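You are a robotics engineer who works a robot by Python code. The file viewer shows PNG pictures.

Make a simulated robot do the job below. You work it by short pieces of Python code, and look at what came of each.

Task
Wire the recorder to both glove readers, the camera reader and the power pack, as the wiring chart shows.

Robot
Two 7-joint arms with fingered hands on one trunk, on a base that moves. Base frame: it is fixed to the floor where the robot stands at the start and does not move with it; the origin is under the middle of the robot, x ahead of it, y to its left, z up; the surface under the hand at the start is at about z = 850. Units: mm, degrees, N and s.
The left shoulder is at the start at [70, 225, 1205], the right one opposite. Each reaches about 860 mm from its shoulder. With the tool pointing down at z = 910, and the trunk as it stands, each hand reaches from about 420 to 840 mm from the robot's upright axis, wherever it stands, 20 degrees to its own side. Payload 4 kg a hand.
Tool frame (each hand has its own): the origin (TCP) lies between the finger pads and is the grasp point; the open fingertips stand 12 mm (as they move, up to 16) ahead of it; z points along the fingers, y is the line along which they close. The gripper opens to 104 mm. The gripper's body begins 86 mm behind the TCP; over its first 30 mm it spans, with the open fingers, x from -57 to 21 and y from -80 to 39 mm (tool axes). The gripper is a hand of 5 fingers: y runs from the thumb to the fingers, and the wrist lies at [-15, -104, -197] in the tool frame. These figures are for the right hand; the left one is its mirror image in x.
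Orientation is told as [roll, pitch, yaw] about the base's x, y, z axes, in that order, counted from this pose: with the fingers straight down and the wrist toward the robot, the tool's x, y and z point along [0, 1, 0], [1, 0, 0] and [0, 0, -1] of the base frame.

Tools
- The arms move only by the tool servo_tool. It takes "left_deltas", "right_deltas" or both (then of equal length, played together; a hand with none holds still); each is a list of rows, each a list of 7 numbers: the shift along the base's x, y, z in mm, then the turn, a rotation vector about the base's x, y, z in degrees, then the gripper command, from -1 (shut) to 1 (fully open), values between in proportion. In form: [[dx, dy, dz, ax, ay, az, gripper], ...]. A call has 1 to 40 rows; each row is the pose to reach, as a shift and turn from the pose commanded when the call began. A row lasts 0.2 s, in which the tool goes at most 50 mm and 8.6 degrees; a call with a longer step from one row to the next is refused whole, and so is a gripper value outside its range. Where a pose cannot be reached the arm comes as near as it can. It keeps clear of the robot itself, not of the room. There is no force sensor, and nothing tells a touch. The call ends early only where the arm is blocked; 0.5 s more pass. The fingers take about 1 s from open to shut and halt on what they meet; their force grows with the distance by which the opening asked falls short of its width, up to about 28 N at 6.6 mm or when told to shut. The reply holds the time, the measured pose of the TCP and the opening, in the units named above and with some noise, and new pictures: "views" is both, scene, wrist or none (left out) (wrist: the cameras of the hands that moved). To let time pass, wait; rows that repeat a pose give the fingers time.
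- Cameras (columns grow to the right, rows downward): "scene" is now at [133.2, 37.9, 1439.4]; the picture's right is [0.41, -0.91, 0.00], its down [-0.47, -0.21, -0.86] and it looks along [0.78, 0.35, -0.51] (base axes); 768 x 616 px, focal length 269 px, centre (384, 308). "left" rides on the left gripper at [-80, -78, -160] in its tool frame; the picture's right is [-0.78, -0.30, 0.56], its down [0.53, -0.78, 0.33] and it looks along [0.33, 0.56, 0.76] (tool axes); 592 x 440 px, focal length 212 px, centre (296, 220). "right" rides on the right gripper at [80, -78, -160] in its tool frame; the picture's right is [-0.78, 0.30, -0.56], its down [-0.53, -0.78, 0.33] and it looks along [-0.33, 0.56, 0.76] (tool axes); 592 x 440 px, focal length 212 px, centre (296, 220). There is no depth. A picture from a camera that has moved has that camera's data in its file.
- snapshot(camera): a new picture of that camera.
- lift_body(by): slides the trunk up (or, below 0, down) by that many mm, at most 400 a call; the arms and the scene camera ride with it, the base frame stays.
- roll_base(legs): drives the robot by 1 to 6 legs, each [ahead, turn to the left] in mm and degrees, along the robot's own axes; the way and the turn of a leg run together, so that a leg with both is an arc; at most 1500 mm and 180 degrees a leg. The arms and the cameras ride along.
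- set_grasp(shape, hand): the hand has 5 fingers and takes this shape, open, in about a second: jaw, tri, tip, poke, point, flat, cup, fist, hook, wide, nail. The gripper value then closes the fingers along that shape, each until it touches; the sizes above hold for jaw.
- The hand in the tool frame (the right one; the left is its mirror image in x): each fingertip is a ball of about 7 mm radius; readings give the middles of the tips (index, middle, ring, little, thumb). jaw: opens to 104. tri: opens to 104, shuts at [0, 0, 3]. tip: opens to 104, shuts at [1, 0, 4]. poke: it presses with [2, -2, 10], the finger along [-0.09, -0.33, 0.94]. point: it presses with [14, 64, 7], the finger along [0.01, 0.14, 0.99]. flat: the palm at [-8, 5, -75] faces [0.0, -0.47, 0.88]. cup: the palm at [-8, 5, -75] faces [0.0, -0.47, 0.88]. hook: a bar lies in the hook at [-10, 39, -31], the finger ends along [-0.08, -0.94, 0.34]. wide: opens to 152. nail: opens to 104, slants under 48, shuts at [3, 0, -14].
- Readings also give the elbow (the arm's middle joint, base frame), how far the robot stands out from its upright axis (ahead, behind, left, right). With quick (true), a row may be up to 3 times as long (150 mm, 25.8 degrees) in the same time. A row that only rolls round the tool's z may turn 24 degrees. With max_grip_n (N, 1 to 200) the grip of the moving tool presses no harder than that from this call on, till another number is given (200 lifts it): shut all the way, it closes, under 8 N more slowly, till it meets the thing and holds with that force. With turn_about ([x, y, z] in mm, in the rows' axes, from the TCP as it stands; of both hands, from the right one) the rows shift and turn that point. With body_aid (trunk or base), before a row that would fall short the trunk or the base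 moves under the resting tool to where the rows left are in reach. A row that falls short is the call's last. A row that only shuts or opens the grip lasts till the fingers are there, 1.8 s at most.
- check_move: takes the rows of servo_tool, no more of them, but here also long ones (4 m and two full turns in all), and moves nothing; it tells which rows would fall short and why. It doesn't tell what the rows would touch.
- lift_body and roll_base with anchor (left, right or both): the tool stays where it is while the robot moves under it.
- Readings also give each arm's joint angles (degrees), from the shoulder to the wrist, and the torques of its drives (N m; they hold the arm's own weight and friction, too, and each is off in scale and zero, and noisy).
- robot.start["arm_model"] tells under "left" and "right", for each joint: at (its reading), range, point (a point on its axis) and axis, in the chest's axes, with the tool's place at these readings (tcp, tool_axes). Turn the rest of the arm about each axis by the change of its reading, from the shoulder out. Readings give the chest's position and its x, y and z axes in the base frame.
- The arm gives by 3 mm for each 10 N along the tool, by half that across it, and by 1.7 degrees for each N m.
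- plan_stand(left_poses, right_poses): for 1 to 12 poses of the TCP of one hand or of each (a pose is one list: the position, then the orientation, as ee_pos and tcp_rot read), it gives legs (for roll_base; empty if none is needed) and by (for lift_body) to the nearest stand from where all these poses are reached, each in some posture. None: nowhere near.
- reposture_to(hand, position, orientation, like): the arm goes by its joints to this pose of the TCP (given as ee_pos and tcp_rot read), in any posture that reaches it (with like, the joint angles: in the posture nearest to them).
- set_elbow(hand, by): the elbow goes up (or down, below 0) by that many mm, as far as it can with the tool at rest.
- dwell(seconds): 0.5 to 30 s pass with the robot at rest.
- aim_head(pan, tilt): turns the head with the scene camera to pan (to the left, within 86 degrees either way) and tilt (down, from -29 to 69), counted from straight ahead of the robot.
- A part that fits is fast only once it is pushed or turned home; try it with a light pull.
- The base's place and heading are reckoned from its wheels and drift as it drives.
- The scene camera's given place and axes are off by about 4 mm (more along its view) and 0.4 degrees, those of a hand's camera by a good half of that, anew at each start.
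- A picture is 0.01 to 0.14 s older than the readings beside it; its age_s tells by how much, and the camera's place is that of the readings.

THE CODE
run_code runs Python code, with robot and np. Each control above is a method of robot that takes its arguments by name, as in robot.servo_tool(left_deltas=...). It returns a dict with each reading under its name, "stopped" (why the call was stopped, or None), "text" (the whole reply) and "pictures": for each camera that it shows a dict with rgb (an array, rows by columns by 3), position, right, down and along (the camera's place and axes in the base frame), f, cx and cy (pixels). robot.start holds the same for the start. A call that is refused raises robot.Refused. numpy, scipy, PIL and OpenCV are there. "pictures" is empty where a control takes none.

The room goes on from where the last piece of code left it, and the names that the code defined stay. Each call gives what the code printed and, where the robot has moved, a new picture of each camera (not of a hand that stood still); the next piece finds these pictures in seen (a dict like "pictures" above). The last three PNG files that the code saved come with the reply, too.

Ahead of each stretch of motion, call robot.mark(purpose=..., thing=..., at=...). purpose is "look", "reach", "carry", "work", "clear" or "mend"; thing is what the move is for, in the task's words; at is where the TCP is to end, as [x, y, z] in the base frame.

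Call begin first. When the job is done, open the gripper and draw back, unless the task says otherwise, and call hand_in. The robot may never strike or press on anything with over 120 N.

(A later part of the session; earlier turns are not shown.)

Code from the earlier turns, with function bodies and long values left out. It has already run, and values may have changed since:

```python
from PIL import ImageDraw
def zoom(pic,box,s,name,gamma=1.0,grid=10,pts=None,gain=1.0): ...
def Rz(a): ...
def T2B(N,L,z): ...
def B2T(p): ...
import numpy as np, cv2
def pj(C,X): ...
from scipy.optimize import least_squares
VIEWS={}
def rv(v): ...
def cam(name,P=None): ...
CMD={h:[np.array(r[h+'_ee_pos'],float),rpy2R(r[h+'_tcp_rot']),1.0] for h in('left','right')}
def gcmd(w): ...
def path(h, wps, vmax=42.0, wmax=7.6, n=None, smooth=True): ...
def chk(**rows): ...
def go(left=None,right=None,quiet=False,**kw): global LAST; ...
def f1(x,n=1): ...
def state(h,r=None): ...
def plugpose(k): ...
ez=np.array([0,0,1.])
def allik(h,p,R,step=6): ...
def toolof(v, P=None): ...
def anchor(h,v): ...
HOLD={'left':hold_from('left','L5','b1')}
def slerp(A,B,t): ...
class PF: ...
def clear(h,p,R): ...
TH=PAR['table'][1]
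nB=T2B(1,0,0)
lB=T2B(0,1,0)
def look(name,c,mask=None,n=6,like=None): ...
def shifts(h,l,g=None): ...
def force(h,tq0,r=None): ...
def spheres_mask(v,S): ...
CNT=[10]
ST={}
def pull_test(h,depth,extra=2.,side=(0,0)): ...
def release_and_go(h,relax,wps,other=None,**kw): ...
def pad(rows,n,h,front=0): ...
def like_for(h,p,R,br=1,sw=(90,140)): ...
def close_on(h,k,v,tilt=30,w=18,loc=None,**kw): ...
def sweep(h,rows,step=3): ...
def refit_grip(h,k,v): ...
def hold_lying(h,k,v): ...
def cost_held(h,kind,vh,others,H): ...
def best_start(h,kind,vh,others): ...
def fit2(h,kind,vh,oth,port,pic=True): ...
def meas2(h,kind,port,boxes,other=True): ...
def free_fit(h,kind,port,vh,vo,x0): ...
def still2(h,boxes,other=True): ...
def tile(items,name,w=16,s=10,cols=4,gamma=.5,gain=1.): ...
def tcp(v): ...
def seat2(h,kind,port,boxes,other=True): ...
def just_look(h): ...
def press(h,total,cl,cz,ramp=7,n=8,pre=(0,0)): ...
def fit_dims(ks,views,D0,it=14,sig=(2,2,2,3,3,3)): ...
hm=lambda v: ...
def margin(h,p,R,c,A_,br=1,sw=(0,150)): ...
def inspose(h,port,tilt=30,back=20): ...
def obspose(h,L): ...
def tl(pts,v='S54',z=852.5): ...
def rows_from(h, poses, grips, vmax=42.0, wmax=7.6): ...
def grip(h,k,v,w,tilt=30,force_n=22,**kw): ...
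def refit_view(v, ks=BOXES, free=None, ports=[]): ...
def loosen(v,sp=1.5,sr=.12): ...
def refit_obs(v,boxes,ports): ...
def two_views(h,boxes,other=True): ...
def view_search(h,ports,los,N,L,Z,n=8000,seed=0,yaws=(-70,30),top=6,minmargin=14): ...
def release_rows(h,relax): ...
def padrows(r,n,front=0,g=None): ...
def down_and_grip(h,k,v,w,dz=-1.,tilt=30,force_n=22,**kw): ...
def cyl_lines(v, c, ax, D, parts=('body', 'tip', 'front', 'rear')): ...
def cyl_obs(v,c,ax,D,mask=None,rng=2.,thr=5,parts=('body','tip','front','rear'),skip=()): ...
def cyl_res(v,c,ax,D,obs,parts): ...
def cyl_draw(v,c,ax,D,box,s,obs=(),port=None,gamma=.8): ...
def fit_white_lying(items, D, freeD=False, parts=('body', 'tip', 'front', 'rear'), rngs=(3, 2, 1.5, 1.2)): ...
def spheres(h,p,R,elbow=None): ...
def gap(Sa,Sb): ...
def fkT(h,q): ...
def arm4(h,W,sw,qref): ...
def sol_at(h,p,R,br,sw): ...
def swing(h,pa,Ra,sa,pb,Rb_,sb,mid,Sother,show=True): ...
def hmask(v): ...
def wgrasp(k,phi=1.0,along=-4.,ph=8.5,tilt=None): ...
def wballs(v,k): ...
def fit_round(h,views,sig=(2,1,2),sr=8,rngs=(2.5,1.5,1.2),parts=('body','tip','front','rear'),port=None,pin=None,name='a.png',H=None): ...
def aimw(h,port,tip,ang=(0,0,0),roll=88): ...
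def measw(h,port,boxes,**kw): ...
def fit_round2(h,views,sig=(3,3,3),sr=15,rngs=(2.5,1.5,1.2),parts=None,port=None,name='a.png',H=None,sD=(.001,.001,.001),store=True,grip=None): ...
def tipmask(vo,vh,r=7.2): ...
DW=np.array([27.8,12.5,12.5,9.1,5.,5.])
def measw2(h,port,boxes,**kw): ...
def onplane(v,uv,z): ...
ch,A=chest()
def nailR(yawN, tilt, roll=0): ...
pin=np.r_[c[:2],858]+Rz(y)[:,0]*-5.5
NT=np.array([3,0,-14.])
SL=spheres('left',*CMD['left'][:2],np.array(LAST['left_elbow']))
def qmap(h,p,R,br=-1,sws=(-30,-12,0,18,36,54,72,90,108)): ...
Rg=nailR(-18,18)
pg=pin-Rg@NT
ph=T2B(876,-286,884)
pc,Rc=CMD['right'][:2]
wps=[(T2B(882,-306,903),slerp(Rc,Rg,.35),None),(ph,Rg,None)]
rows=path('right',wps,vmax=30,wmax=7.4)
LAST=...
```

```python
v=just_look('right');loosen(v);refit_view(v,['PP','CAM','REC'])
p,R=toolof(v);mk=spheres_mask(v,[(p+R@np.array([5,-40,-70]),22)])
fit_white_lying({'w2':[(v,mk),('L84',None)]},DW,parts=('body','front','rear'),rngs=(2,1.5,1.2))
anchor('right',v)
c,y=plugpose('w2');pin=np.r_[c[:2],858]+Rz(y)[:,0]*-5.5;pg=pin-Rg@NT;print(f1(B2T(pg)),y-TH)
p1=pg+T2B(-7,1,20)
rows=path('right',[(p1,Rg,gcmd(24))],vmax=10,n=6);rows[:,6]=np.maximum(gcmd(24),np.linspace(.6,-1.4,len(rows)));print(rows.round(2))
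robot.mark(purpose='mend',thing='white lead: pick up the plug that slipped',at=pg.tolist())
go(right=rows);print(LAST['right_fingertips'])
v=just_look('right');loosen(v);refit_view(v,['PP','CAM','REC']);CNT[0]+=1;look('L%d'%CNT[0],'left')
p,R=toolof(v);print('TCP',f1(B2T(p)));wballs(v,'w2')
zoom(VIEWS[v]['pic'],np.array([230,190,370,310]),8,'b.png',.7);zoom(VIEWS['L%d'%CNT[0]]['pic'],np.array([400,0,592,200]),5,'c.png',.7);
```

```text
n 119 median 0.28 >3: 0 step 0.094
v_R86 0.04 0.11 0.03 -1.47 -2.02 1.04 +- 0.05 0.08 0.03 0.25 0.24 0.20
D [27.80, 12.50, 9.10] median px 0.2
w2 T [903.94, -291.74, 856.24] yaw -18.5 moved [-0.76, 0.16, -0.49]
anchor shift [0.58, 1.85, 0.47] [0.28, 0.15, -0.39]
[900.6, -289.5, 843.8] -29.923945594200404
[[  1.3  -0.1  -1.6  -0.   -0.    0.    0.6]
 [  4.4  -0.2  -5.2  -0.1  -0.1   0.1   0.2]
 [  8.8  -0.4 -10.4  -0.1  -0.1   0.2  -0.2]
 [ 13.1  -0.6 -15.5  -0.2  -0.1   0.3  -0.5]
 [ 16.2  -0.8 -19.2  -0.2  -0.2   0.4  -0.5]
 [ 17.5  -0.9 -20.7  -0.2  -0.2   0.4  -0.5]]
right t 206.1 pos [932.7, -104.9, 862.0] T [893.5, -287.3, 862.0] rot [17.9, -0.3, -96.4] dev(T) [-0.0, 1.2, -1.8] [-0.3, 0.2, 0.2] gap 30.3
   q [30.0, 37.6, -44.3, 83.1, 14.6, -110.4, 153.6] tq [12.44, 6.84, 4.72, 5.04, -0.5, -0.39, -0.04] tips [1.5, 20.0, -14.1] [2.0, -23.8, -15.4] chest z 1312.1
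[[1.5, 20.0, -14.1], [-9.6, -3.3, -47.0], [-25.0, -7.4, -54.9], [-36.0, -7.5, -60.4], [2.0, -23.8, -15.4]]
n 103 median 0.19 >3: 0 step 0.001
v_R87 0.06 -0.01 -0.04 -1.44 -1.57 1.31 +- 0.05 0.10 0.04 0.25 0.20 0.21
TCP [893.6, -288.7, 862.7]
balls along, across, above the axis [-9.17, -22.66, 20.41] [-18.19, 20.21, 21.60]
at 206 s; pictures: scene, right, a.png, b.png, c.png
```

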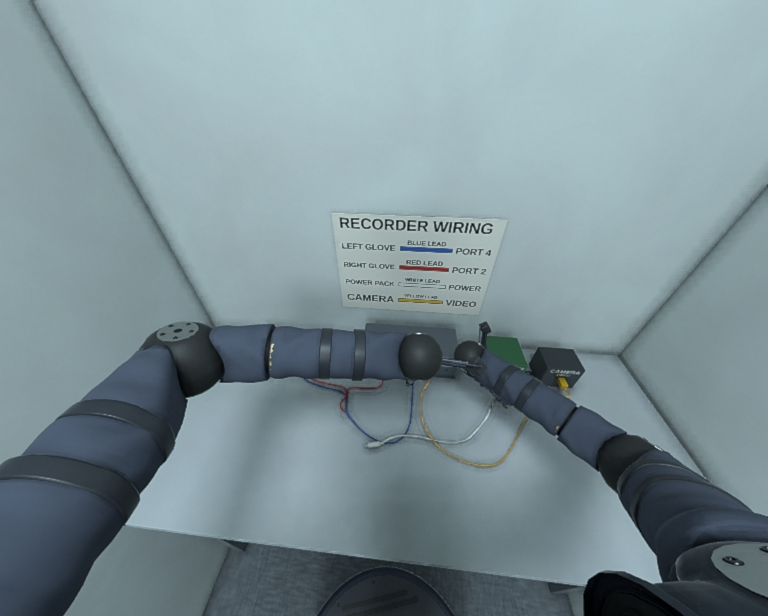

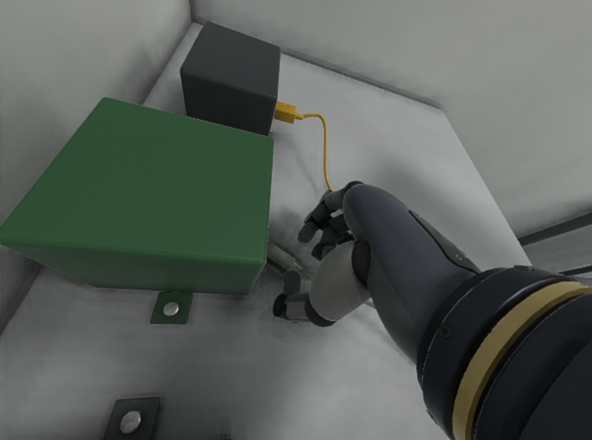

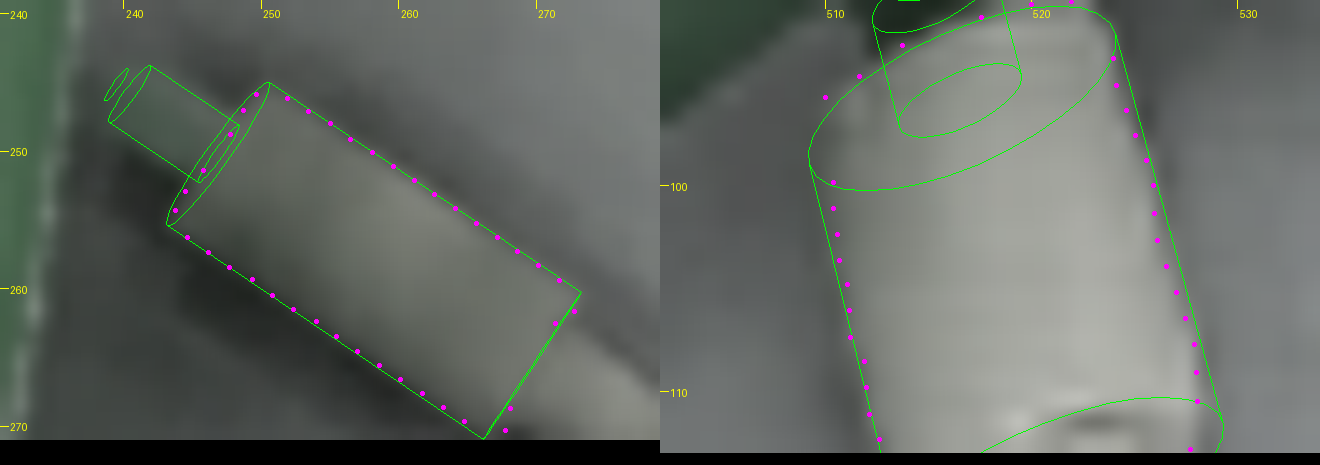

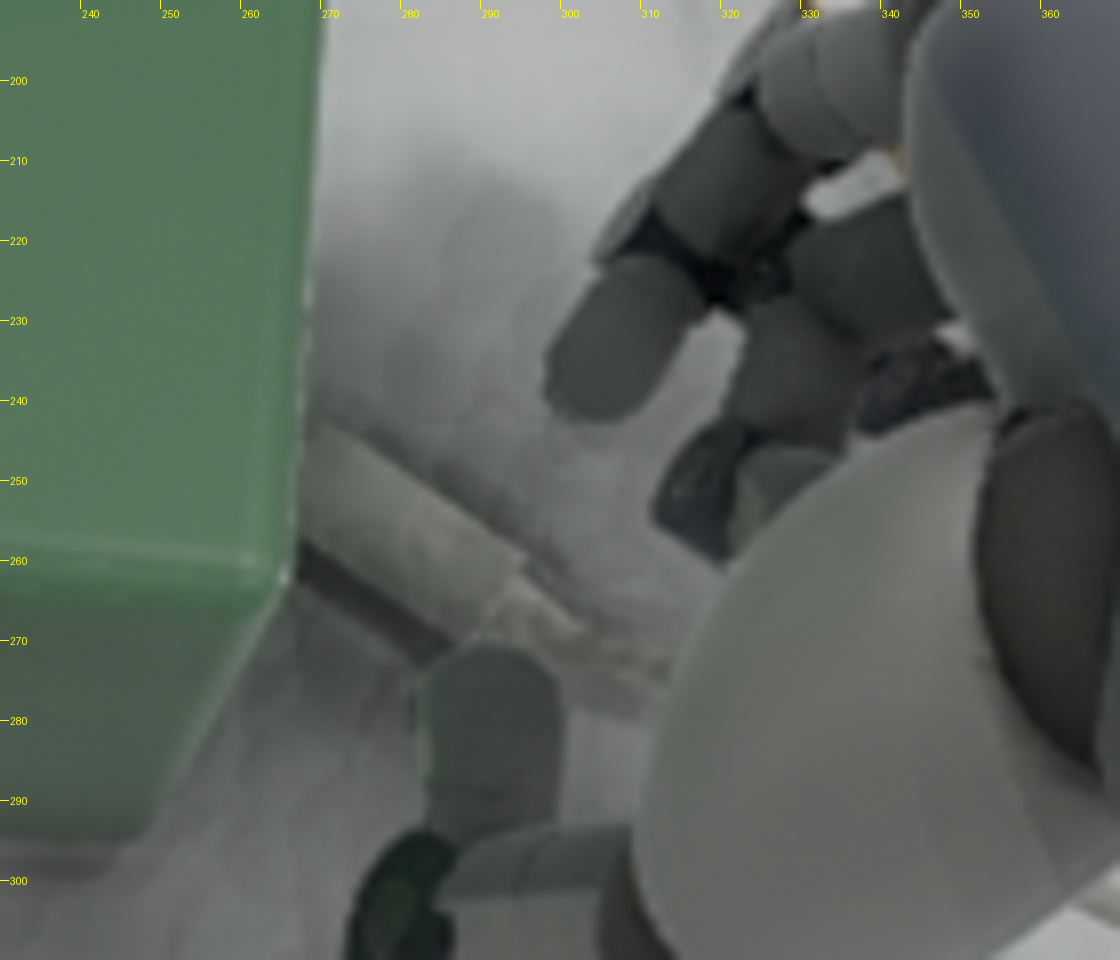

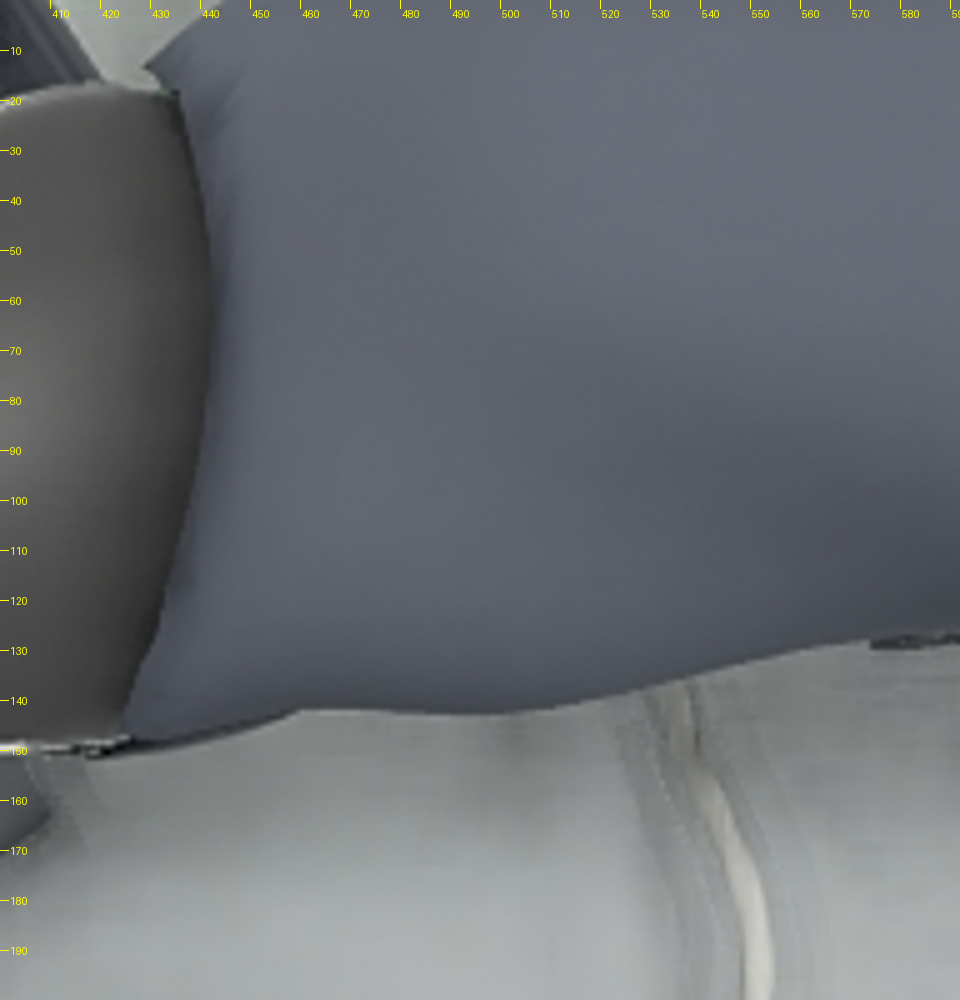

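```python
anchor('right',v)
p,R=toolof(v);B=VIEWS[v]['tips'][[0,4]]@R.T+p;mid=B.mean(0)
c,y=plugpose('w2');tgt=np.r_[c[:2],855.5]+Rz(y)@np.array([-5.5,.5,0]);dl=tgt-mid;print(f1(B2T(dl)))
ST['tq0']=np.array(LAST['right_joint torques'])
g=gcmd(17)
rows=np.array([np.r_[dl*[a,a,b],0,0,0,g] for a,b in((.3,.12),(.7,.35),(.95,.6),(1,.8),(1,.93),(1,1))]+[np.r_[dl,0,0,0,-1]])
robot.mark(purpose='mend',thing='white lead: pick up the plug that slipped',at=(p+dl).tolist())
go(right=rows,max_grip_n=5);print(LAST['right_fingertips'],f1(force('right',ST['tq0'])[0]))
v=just_look('right');loosen(v);refit_view(v,['PP','CAM','REC'])
p,R=toolof(v);print('TCP',f1(B2T(p)));wballs(v,'w2')
zoom(VIEWS[v]['pic'],np.array([260,220,340,300]),12,'b.png',.6);
```

```text
anchor shift [0.03, -0.28, -1.06] [-0.24, 0.14, 0.06]
[8.0, -2.6, -21.8]
right t 208.2 pos [941.5, -106.4, 844.7] T [901.9, -290.5, 844.7] rot [18.0, -0.2, -96.4] dev(T) [0.3, 0.8, 3.8] [0.0, -0.1, 0.1] gap 10.8
   q [30.3, 35.9, -44.7, 77.9, 13.4, -106.7, 153.1] tq [10.75, 5.08, 3.69, 4.02, -0.02, 0.0, -0.14] tips [3.2, 11.3, -13.9] [3.1, -14.2, -15.9] chest z 1314.6
[[3.2, 11.3, -13.9], [-8.0, -3.5, -48.1], [-25.0, -7.4, -54.9], [-36.0, -8.2, -62.8], [3.1, -14.2, -15.9]] [0.7, 0.0, -5.3]
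n 94 median 0.27 >3: 0 step 0.0
v_R89 0.07 0.02 -0.07 -0.36 -0.75 1.03 +- 0.04 0.10 0.04 0.23 0.17 0.17
TCP [901.5, -291.3, 843.5]
balls along, across, above the axis [-1.19, -12.10, 1.56] [-7.18, 12.71, 3.31]
at 209 s; pictures: scene, right, b.png
```

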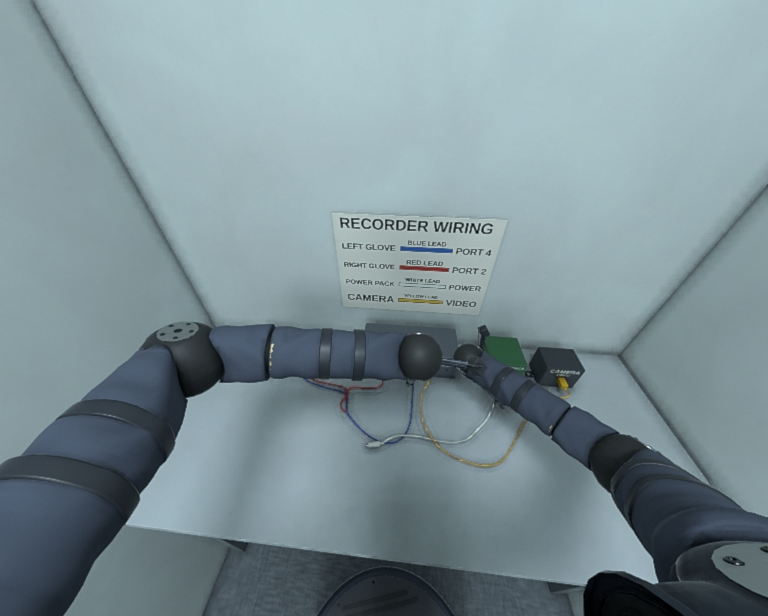

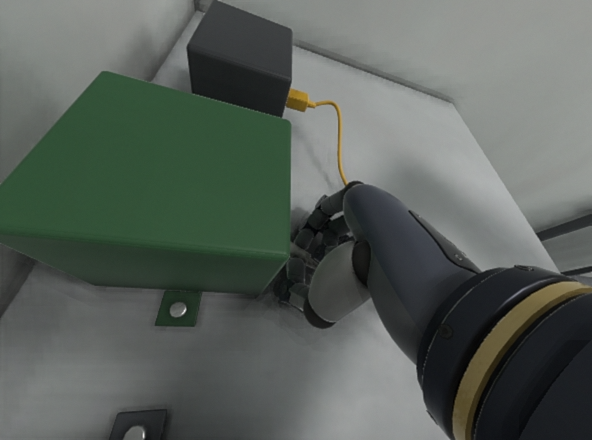

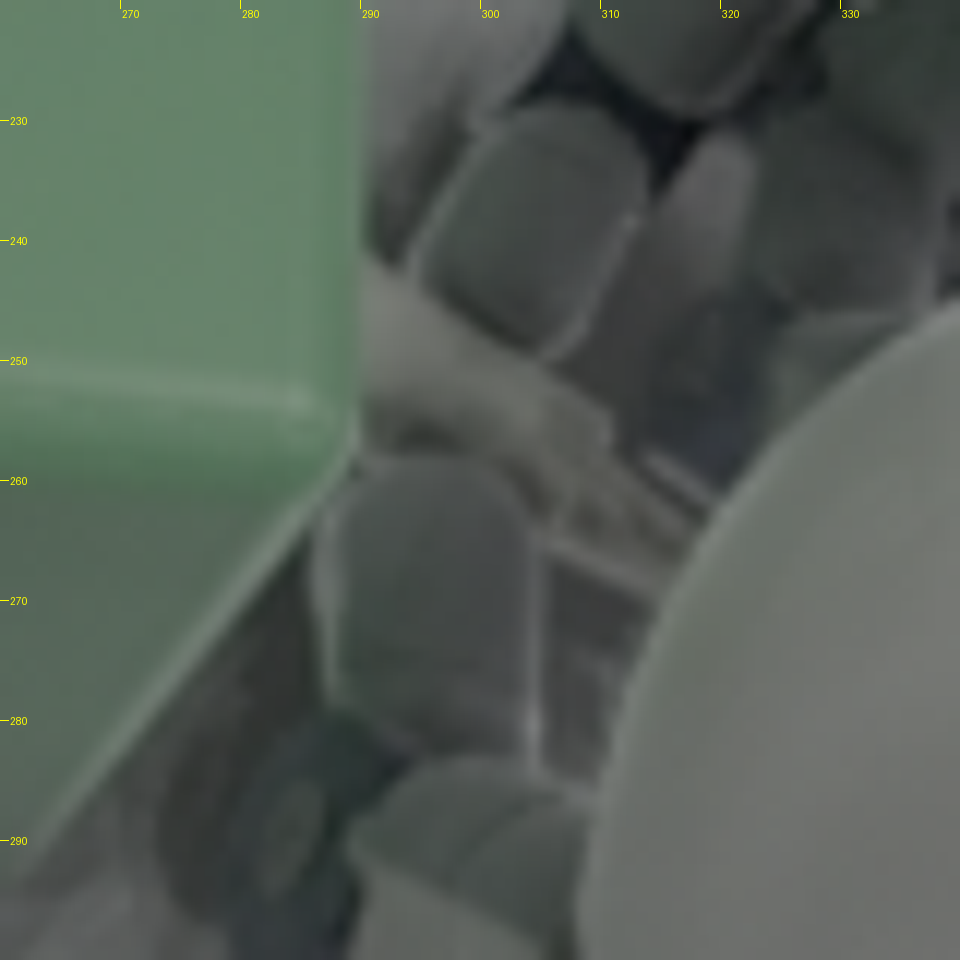

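```python
robot.mark(purpose='carry',thing='white lead: plug to the POWER PACK socket',at=(CMD['right'][0]+T2B(-18,0,30)).tolist())
go(right=shifts('right',[(0,0,4),(-2,0,10),(-7,0,18),(-13,0,25),(-18,0,30)]));print(LAST['right_fingertips'])
v=just_look('right');loosen(v);refit_view(v,['PP','CAM','REC'])
p,R=toolof(v);print('TCP',f1(B2T(p)))
zoom(VIEWS[v]['pic'],np.array([260,220,340,300]),12,'b.png',.6);
```

```text
right t 210.0 pos [923.3, -110.1, 871.2] T [883.3, -290.5, 871.2] rot [18.0, -0.3, -96.3] dev(T) [-0.3, 0.8, 0.3] [-0.0, -0.0, 0.2] gap 8.3
   q [28.8, 39.4, -44.0, 86.8, 15.6, -112.1, 154.6] tq [11.91, 6.99, 4.99, 4.69, -0.46, -0.37, -0.06] tips [3.4, 10.8, -13.3] [3.3, -12.8, -15.2] chest z 1314.3
[[3.4, 10.8, -13.3], [-7.5, -3.1, -53.8], [-24.9, -4.8, -61.6], [-37.4, -7.6, -67.7], [3.3, -12.8, -15.2]]
n 111 median 0.24 >3: 0 step 0.0
v_R90 0.06 -0.00 0.05 -0.53 0.03 0.72 +- 0.05 0.09 0.04 0.24 0.21 0.20
TCP [883.0, -292.4, 871.5]
at 210 s; pictures: scene, right, b.png
```

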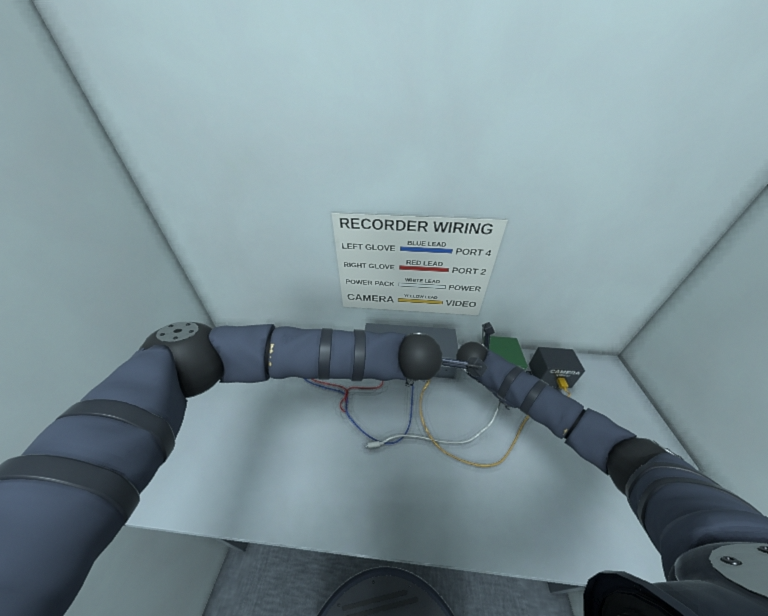

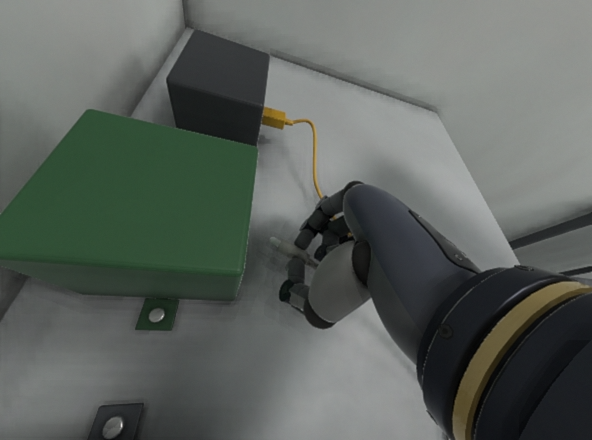

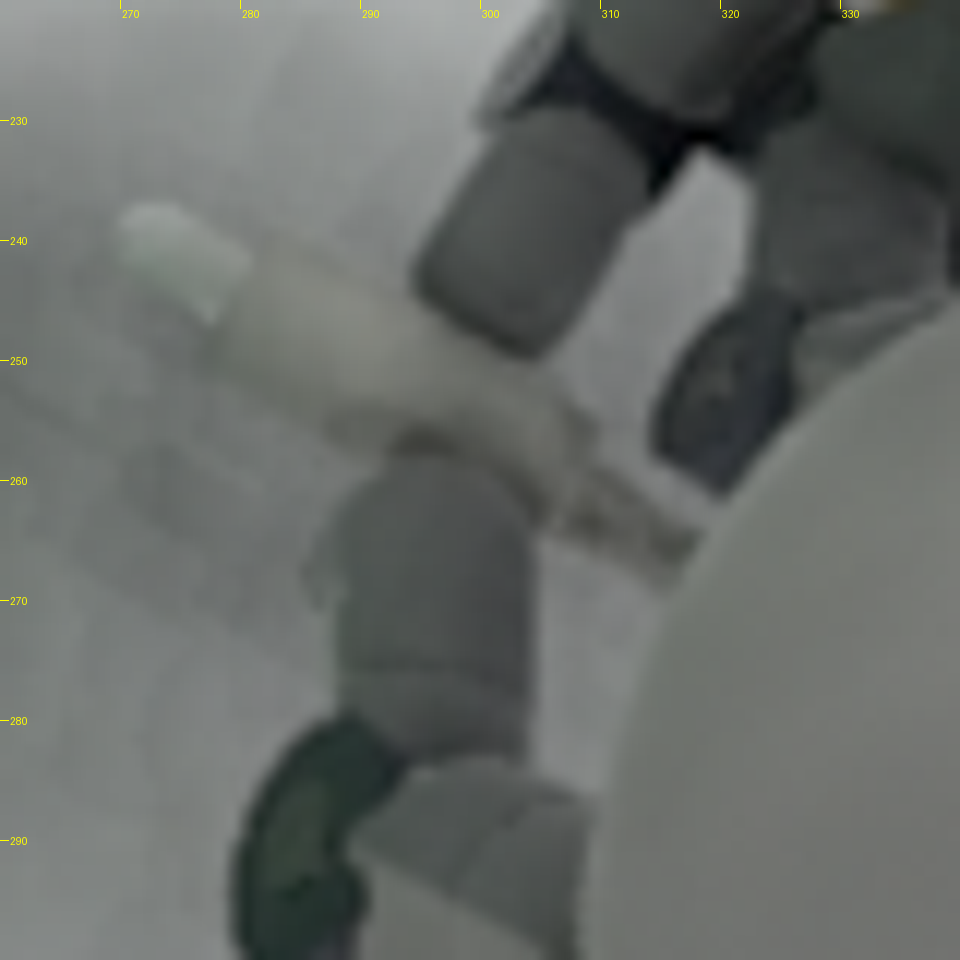

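```python
def nailballs(vh):
    ti,tt=VIEWS[vh]['tips'][[0,4]]
    th=[(tt+np.array([6,-21,-7])*s,7.3+1.7*s) for s in np.arange(0,1.01,.2)]+[(tt+np.array([6,-21,-7])+np.array([0,8,-30])*s,9.5) for s in np.arange(0,1.01,.25)]
    ix=[(ti+np.array([1,14,-10])*s,6.8) for s in np.arange(0,1.01,.25)]+[(ti+np.array([1,14,-10])+np.array([2,18,-17])*s,7.5) for s in np.arange(0,1.01,.25)]
    p,R=toolof(vh);return [(p+R@X,r) for X,r in th],[(p+R@X,r) for X,r in ix],[(p+R@np.array([5,-26,-72]),20)]
def nmask(v,vh,idx=True,grow=.5):
    th,ix,tn=nailballs(vh);return spheres_mask(v,[(X,r+grow) for X,r in th+tn+(ix if idx else [])])
t=np.radians(18);a_=np.array([np.cos(t),0,np.sin(t)]);mid=VIEWS[v]['tips'][[0,4]].mean(0)
Rh=nailR(0,18).T@np.c_[nB,lB,ez]
HOLD['right']=(mid+a_*4.5+np.array([-np.sin(t),0,np.cos(t)])*2.5,Rh)
d,a,_=fit_round2('right',[(v,nmask(v,v))],sig=(3,1.5,1.5),sr=8,port='PP');print(HOLD['right'][1].round(2))
```

```text
x [-1.71, -2.47, 0.77, -1.46, 9.75, -0.00, 0.00, 0.00] n [10] median px 0.16 balls in plug frame [-4.0, -8.8, 0.9, -0.6, 14.6, 2.7] plug in tool [5.5, 1.5, -11.7]
 tip rel. PP: N,L,z [-20.57, 8.64, -7.14] turn about L,z [-1.3, -8.2]
[[ 0.9 -0.2  0.3]
 [-0.2 -1.   0. ]
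 [ 0.3 -0.1 -1. ]]
at 210 s; pictures: a.png
```

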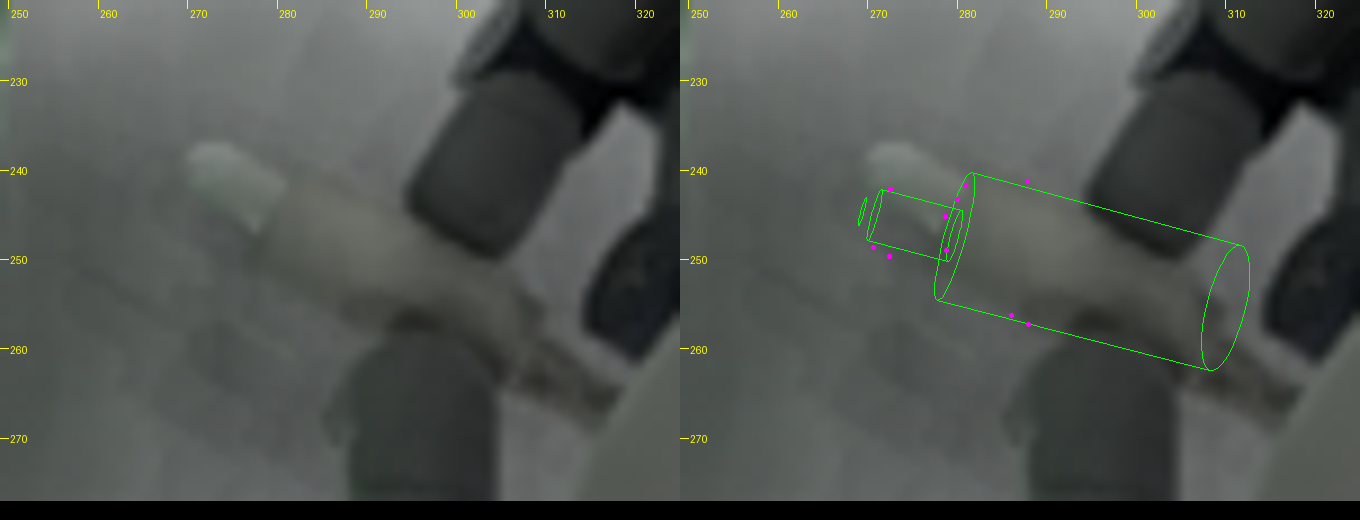

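```python
def fit_pts(h,items,H,sig=(3,2,2),sr=10,ball=12.7):
    vh=items[0][0];p,R=toolof(vh);c=p+R@H[0];Rp=R@H[1];tips=VIEWS[vh]['tips'][[0,4]]@R.T+p
    un=lambda x:(c+Rp@x[:3],Rp@rv([0,x[3],x[4]]))
    def f(x):
        cc,RR=un(x);B=(tips-cc)@RR
        return np.r_[np.concatenate([(pj(cam(v),np.array([cc+RR[:,0]*s]))[0][0]-uv)/.5 for v,s,uv in items]),x[:3]/sig,x[3:]/sr,(np.hypot(B[:,1],B[:,2])-ball)/.8]
    r=least_squares(f,np.zeros(5));cc,RR=un(r.x);HOLD[h]=(R.T@(cc-p),R.T@RR)
    print('x',f1(r.x),'res',f1(r.fun),'balls',f1((tips-cc)@RR),'axis in tool',f1(HOLD[h][1][:,0],2),'centre',f1(HOLD[h][0]))
Hn=(mid+a_*4.5+np.array([-np.sin(t),0,np.cos(t)])*2.5,Rh)
fit_pts('right',[(v,23,(270.3,238.6)),(v,13.9,(279.3,244.3)),(v,-13.9,(307,259.5))],Hn)
anchor('right',v)
ROLLW=66
p2,R2=aimw('right','PP',(-11,0,1),(0,0,0),ROLLW);print(f1(B2T(p2)),[f1(B2T(R2[:,i]),2) for i in range(3)]);clear('right',p2,R2)
pc,Rc=CMD['right'][:2];chold=HOLD['right'][0]
def about(h,pb,Rb_,ts,bump=(0,0,0)):
    pa,Ra=CMD[h][:2];c=HOLD[h][0];ca,cb=pa+Ra@c,pb+Rb_@c;out=[]
    for s in ts:
        R=slerp(Ra,Rb_,s);out.append((ca+(cb-ca)*s+T2B(*bump)*np.sin(np.pi*s)-R@c,R,None))
    return out
rows=path('right',about('right',p2,R2,(.25,.5,.75,1),(-3,0,6)),vmax=20,wmax=6.5);print(len(rows));sweep('right',rows,2);chk(right=rows);
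```

```text
x [-0.3, -0.6, 2.2, -7.9, -3.1] res [-0.5, 0.4, 0.2, -0.4, -0.0, 0.6, -0.1, -0.3, 1.1, -0.8, -0.3, -1.6, -0.5] balls [-3.3, -11.4, -0.1, -5.0, 12.1, 1.9] axis in tool [0.98, 0.05, 0.18] centre [7.2, -0.4, -12.7]
anchor shift [-0.51, -1.08, 0.54] [0.01, 0.07, 0.02]
[888.6, -293.8, 886.8] ['[0.98, -0.14, 0.12]', '[0.05, -0.40, -0.91]', '[0.18, 0.90, -0.39]']
 knuckles over table [12.4, 10.4, 14.1, 23.5, 26.3, 27.0, 32.6, 36.8, 19.8] camera [934.9, -418.3, 1029.8]
13
[883, -292, 872] wrist [842, -176, 1058] cam [932, -231, 1051] low 18
[883, -292, 876] wrist [833, -213, 1080] cam [926, -261, 1064] low 19
[883, -292, 881] wrist [826, -261, 1095] cam [922, -297, 1072] low 20
[884, -292, 884] wrist [823, -311, 1098] cam [921, -335, 1071] low 21
[885, -292, 886] wrist [824, -360, 1089] cam [924, -371, 1060] low 21
[887, -293, 887] wrist [829, -407, 1070] cam [931, -404, 1042] low 15
[889, -294, 887] wrist [834, -428, 1057] cam [935, -418, 1030] low 10
every row is in reach
right fingertips at the last pose, as now bent (base frame): [[934.0, -125.0, 882.0], [922.0, -159.0, 909.0], [905.0, -166.0, 912.0], [893.0, -171.0, 914.0], [931.0, -118.0, 904.0]]
at 210 s; pictures: scene
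```

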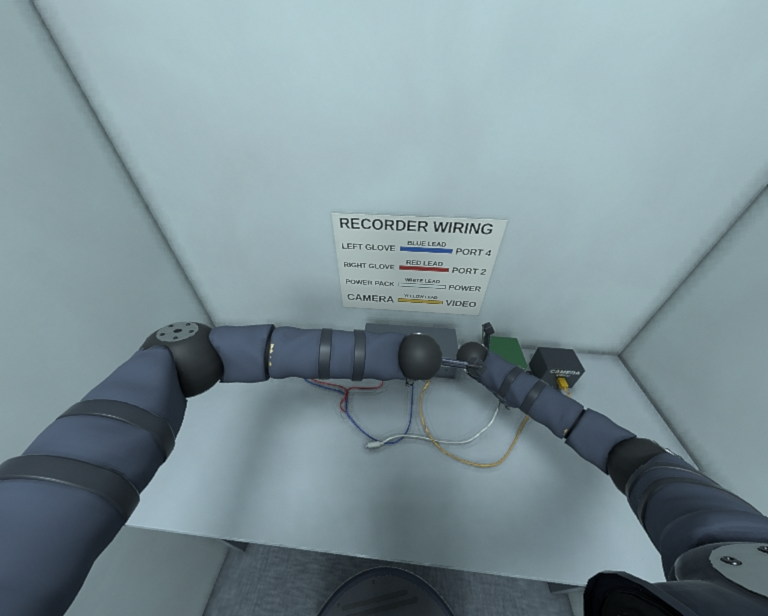

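```python
robot.mark(purpose='carry',thing='white lead: plug to the POWER PACK socket',at=p2.tolist())
go(right=rows)
def measn(h,port,boxes,**kw):
    vh,vo=two_views(h,boxes);print(' TCP',f1(B2T(toolof(vh)[0]),2))
    return (vh,vo)+fit_round2(h,[(vh,nmask(vh,vh)),(vo,nmask(vo,vh,False))],port=port,**kw)[:2]
vh,vo,d,a=measn('right','PP',['PP','CAM','REC'],rngs=(3.5,2.5,1.5,1.2))
```

```text
right t 212.9 pos [930.6, -110.5, 886.1] T [890.4, -292.4, 886.1] rot [17.7, 66.4, -70.6] dev(T) [1.8, 1.5, -0.7] [0.4, -0.2, -0.2] gap 7.3
   q [3.2, 53.8, -8.0, 79.1, 83.5, -65.7, 99.5] tq [8.54, 13.62, 5.76, 4.9, 0.49, 0.27, 0.01] tips [3.1, 9.9, -12.9] [3.3, -12.8, -15.2] chest z 1314.8
n 167 median 0.4 >3: 1 step 0.0
v_R91 0.03 0.05 0.04 0.23 -1.07 1.33 +- 0.03 0.08 0.02 0.16 0.07 0.15
L91 pow [0.03, 0.00] [0.07, 0.06] [-65.5, 18.4]
n 87 median 0.13 >3: 1 step 0.001
v_L91 -0.01 0.01 -0.01 1.08 -1.32 0.85 +- 0.07 0.10 0.06 0.47 0.50 0.66
 true-cmd [0.64, -0.60, 0.20]
 TCP [889.23, -294.43, 887.04]
 x [0.10, 1.36, -0.44, 4.18, -7.16, 0.00, -0.00, -0.00] n [24, 18] median px 0.22 balls in plug frame [-2.1, -12.2, -0.3, -6.6, 10.1, 1.9] plug in tool [7.3, -1.7, -12.2]
 tip rel. PP: N,L,z [-10.61, 0.45, -1.02] turn about L,z [8.1, 0.5]
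at 213 s; pictures: scene, right, a.png
```

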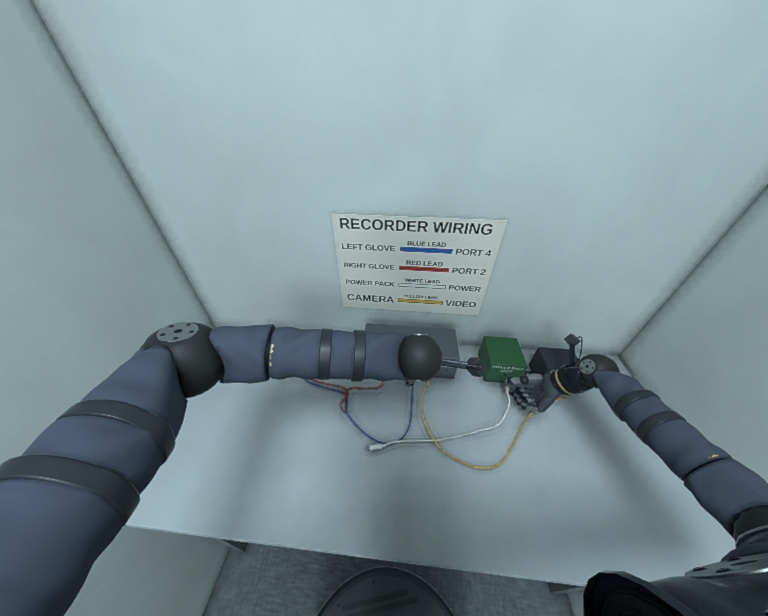

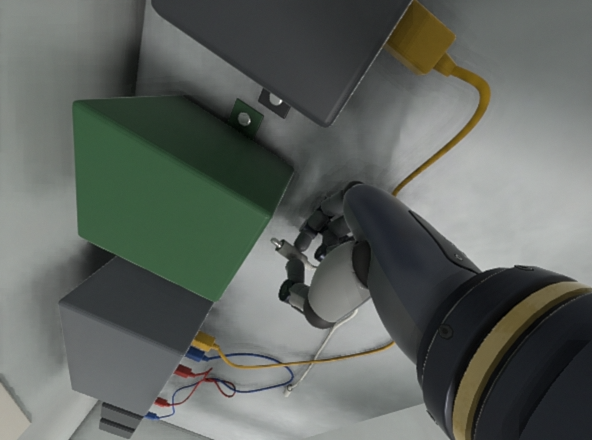

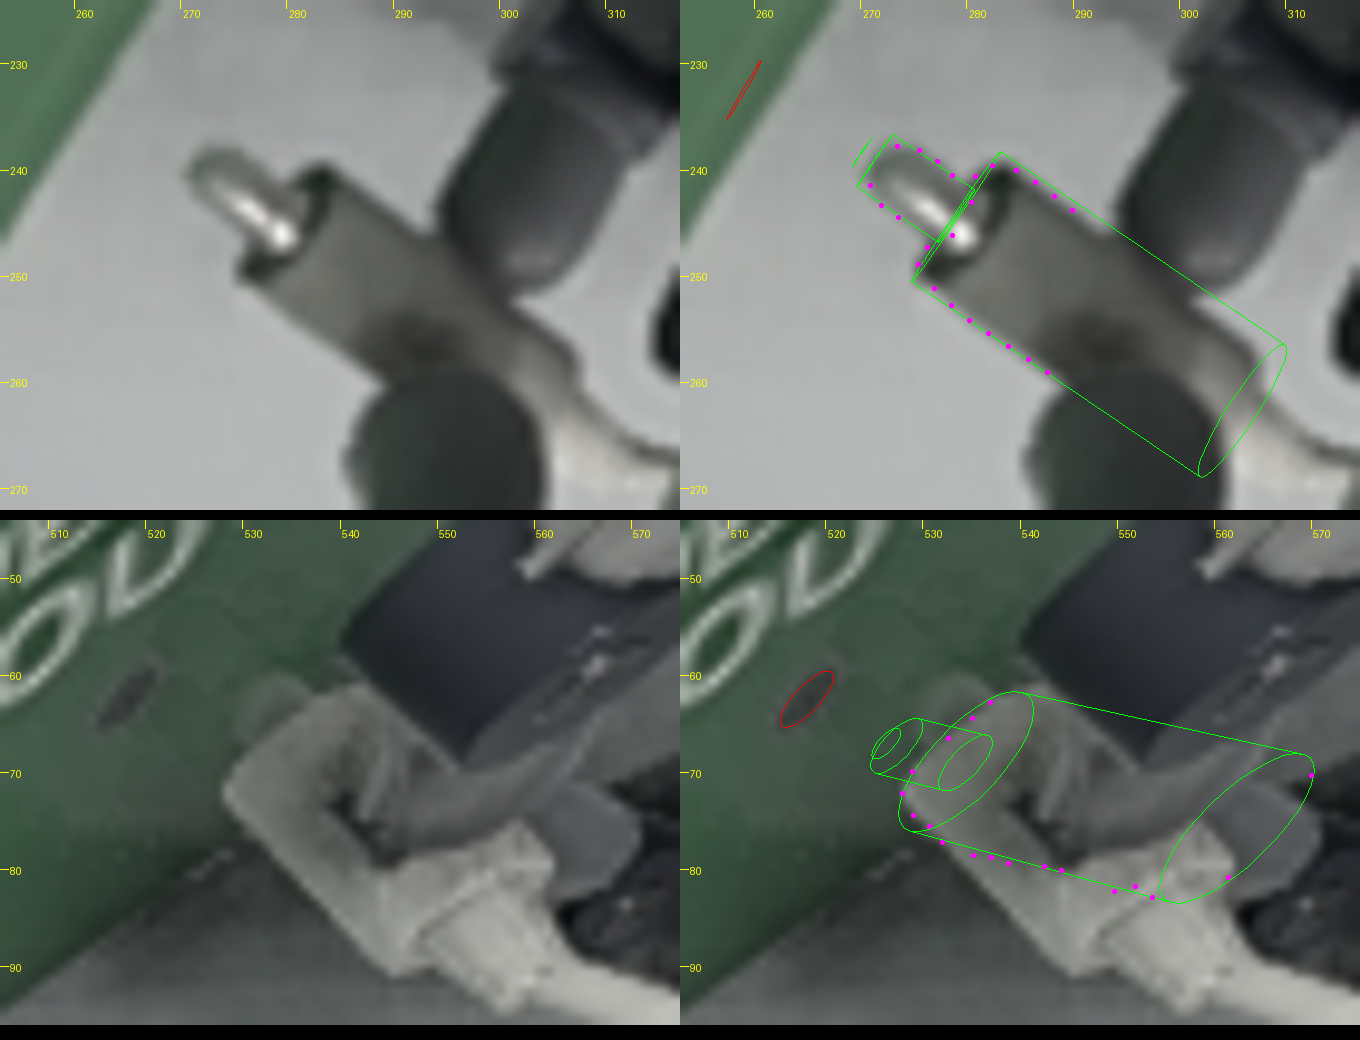

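```python
fit_pts('right',[(vh,23,(271,238.8)),(vh,13.9,(279.8,245.3)),(vo,13.9,(535.8,67)),(vo,-13.9,(553.5,83.5))],HOLD['right'],sig=(4,4,4),sr=30)
d,a,_=fit_round2('right',[(vh,nmask(vh,vh)),(vo,nmask(vo,vh,False))],port='PP',rngs=(2,1.5,1.2));print(HOLD['right'][1][:,0])
```

```text
x [0.1, 0.2, -2.7, -17.4, 4.5] res [0.3, -0.1, -1.0, -0.2, 0.2, 0.1, 0.3, 0.6, 0.0, 0.0, -0.7, -0.6, 0.2, -0.1, -0.8] balls [-2.4, -12.2, 3.1, -4.2, 10.3, 6.2] axis in tool [0.99, 0.09, -0.05] centre [6.8, -1.9, -9.6]
 x [-0.16, -0.85, -0.34, -1.14, 2.07, -0.00, -0.00, 0.00] n [25, 25] median px 0.1 balls in plug frame [-2.6, -11.3, 3.5, -3.5, 11.3, 6.6] plug in tool [6.6, -1.1, -9.2]
 tip rel. PP: N,L,z [-11.28, -2.68, 2.58] turn about L,z [-5.5, -13.7]
[ 1.   0.1 -0.1]
at 213 s; pictures: a.png
```

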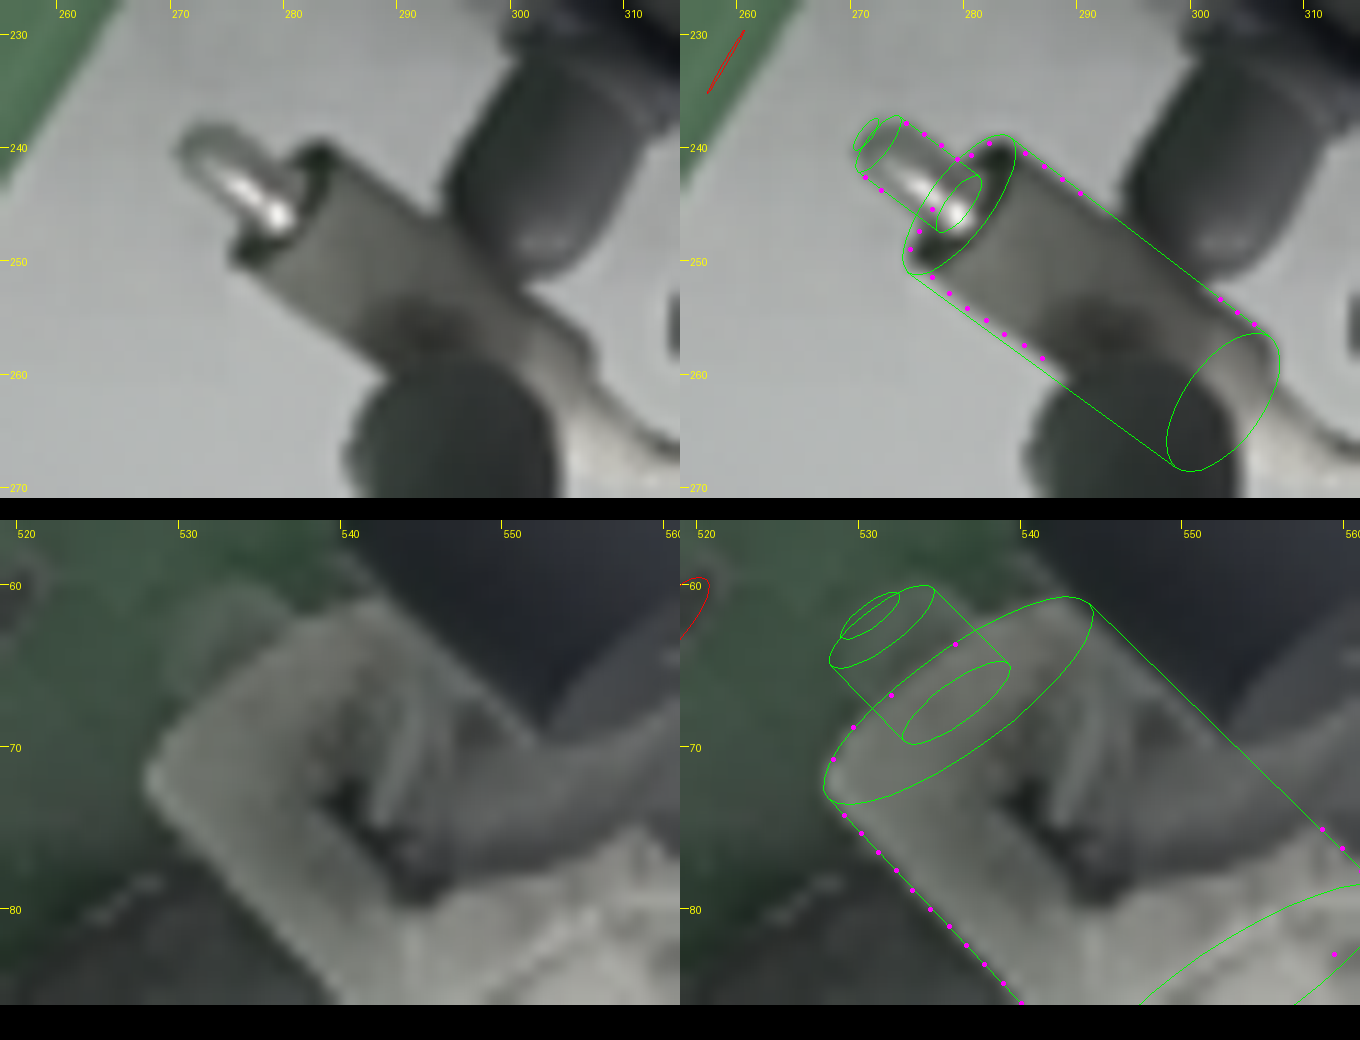

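```python
CNT[0]+=1;vs='S%d'%CNT[0];look(vs,'scene')
p,R=toolof(vh)
def drawsph(v,S,bx,s,g=.7):
    im=zoom(VIEWS[v]['pic'],np.array(bx),s,None,g);d_=ImageDraw.Draw(im);C=cam(v)
    for X,r in S:
        o=X-C[1];o/=np.linalg.norm(o);e1=np.cross(o,ez);e1/=np.linalg.norm(e1);e2=np.cross(o,e1)
        u=pj(C,np.array([X+r*(e1*np.cos(t)+e2*np.sin(t)) for t in np.linspace(0,2*np.pi,25)]))[0];d_.line([tuple((q-bx[:2])*s) for q in u],fill=(0,255,0))
    return im
HS=[((9,-33,-22),9),((9,-28,-52),10),((5,-26,-72),19),((4,24,-23),7.5),((6,42,-41),8),((11,32,-72),11)]
S=[(p+R@np.array(k,float),r) for k,r in HS]
drawsph(vo,S,np.array([492,0,592,110]),8).save('a.png');drawsph(vh,S,np.array([260,165,400,340]),5.5).save('b.png');drawsph(vs,S,np.array([495,350,585,425]),12).save('c.png')
```

```text
at 213 s; pictures: a.png, b.png, c.png
```

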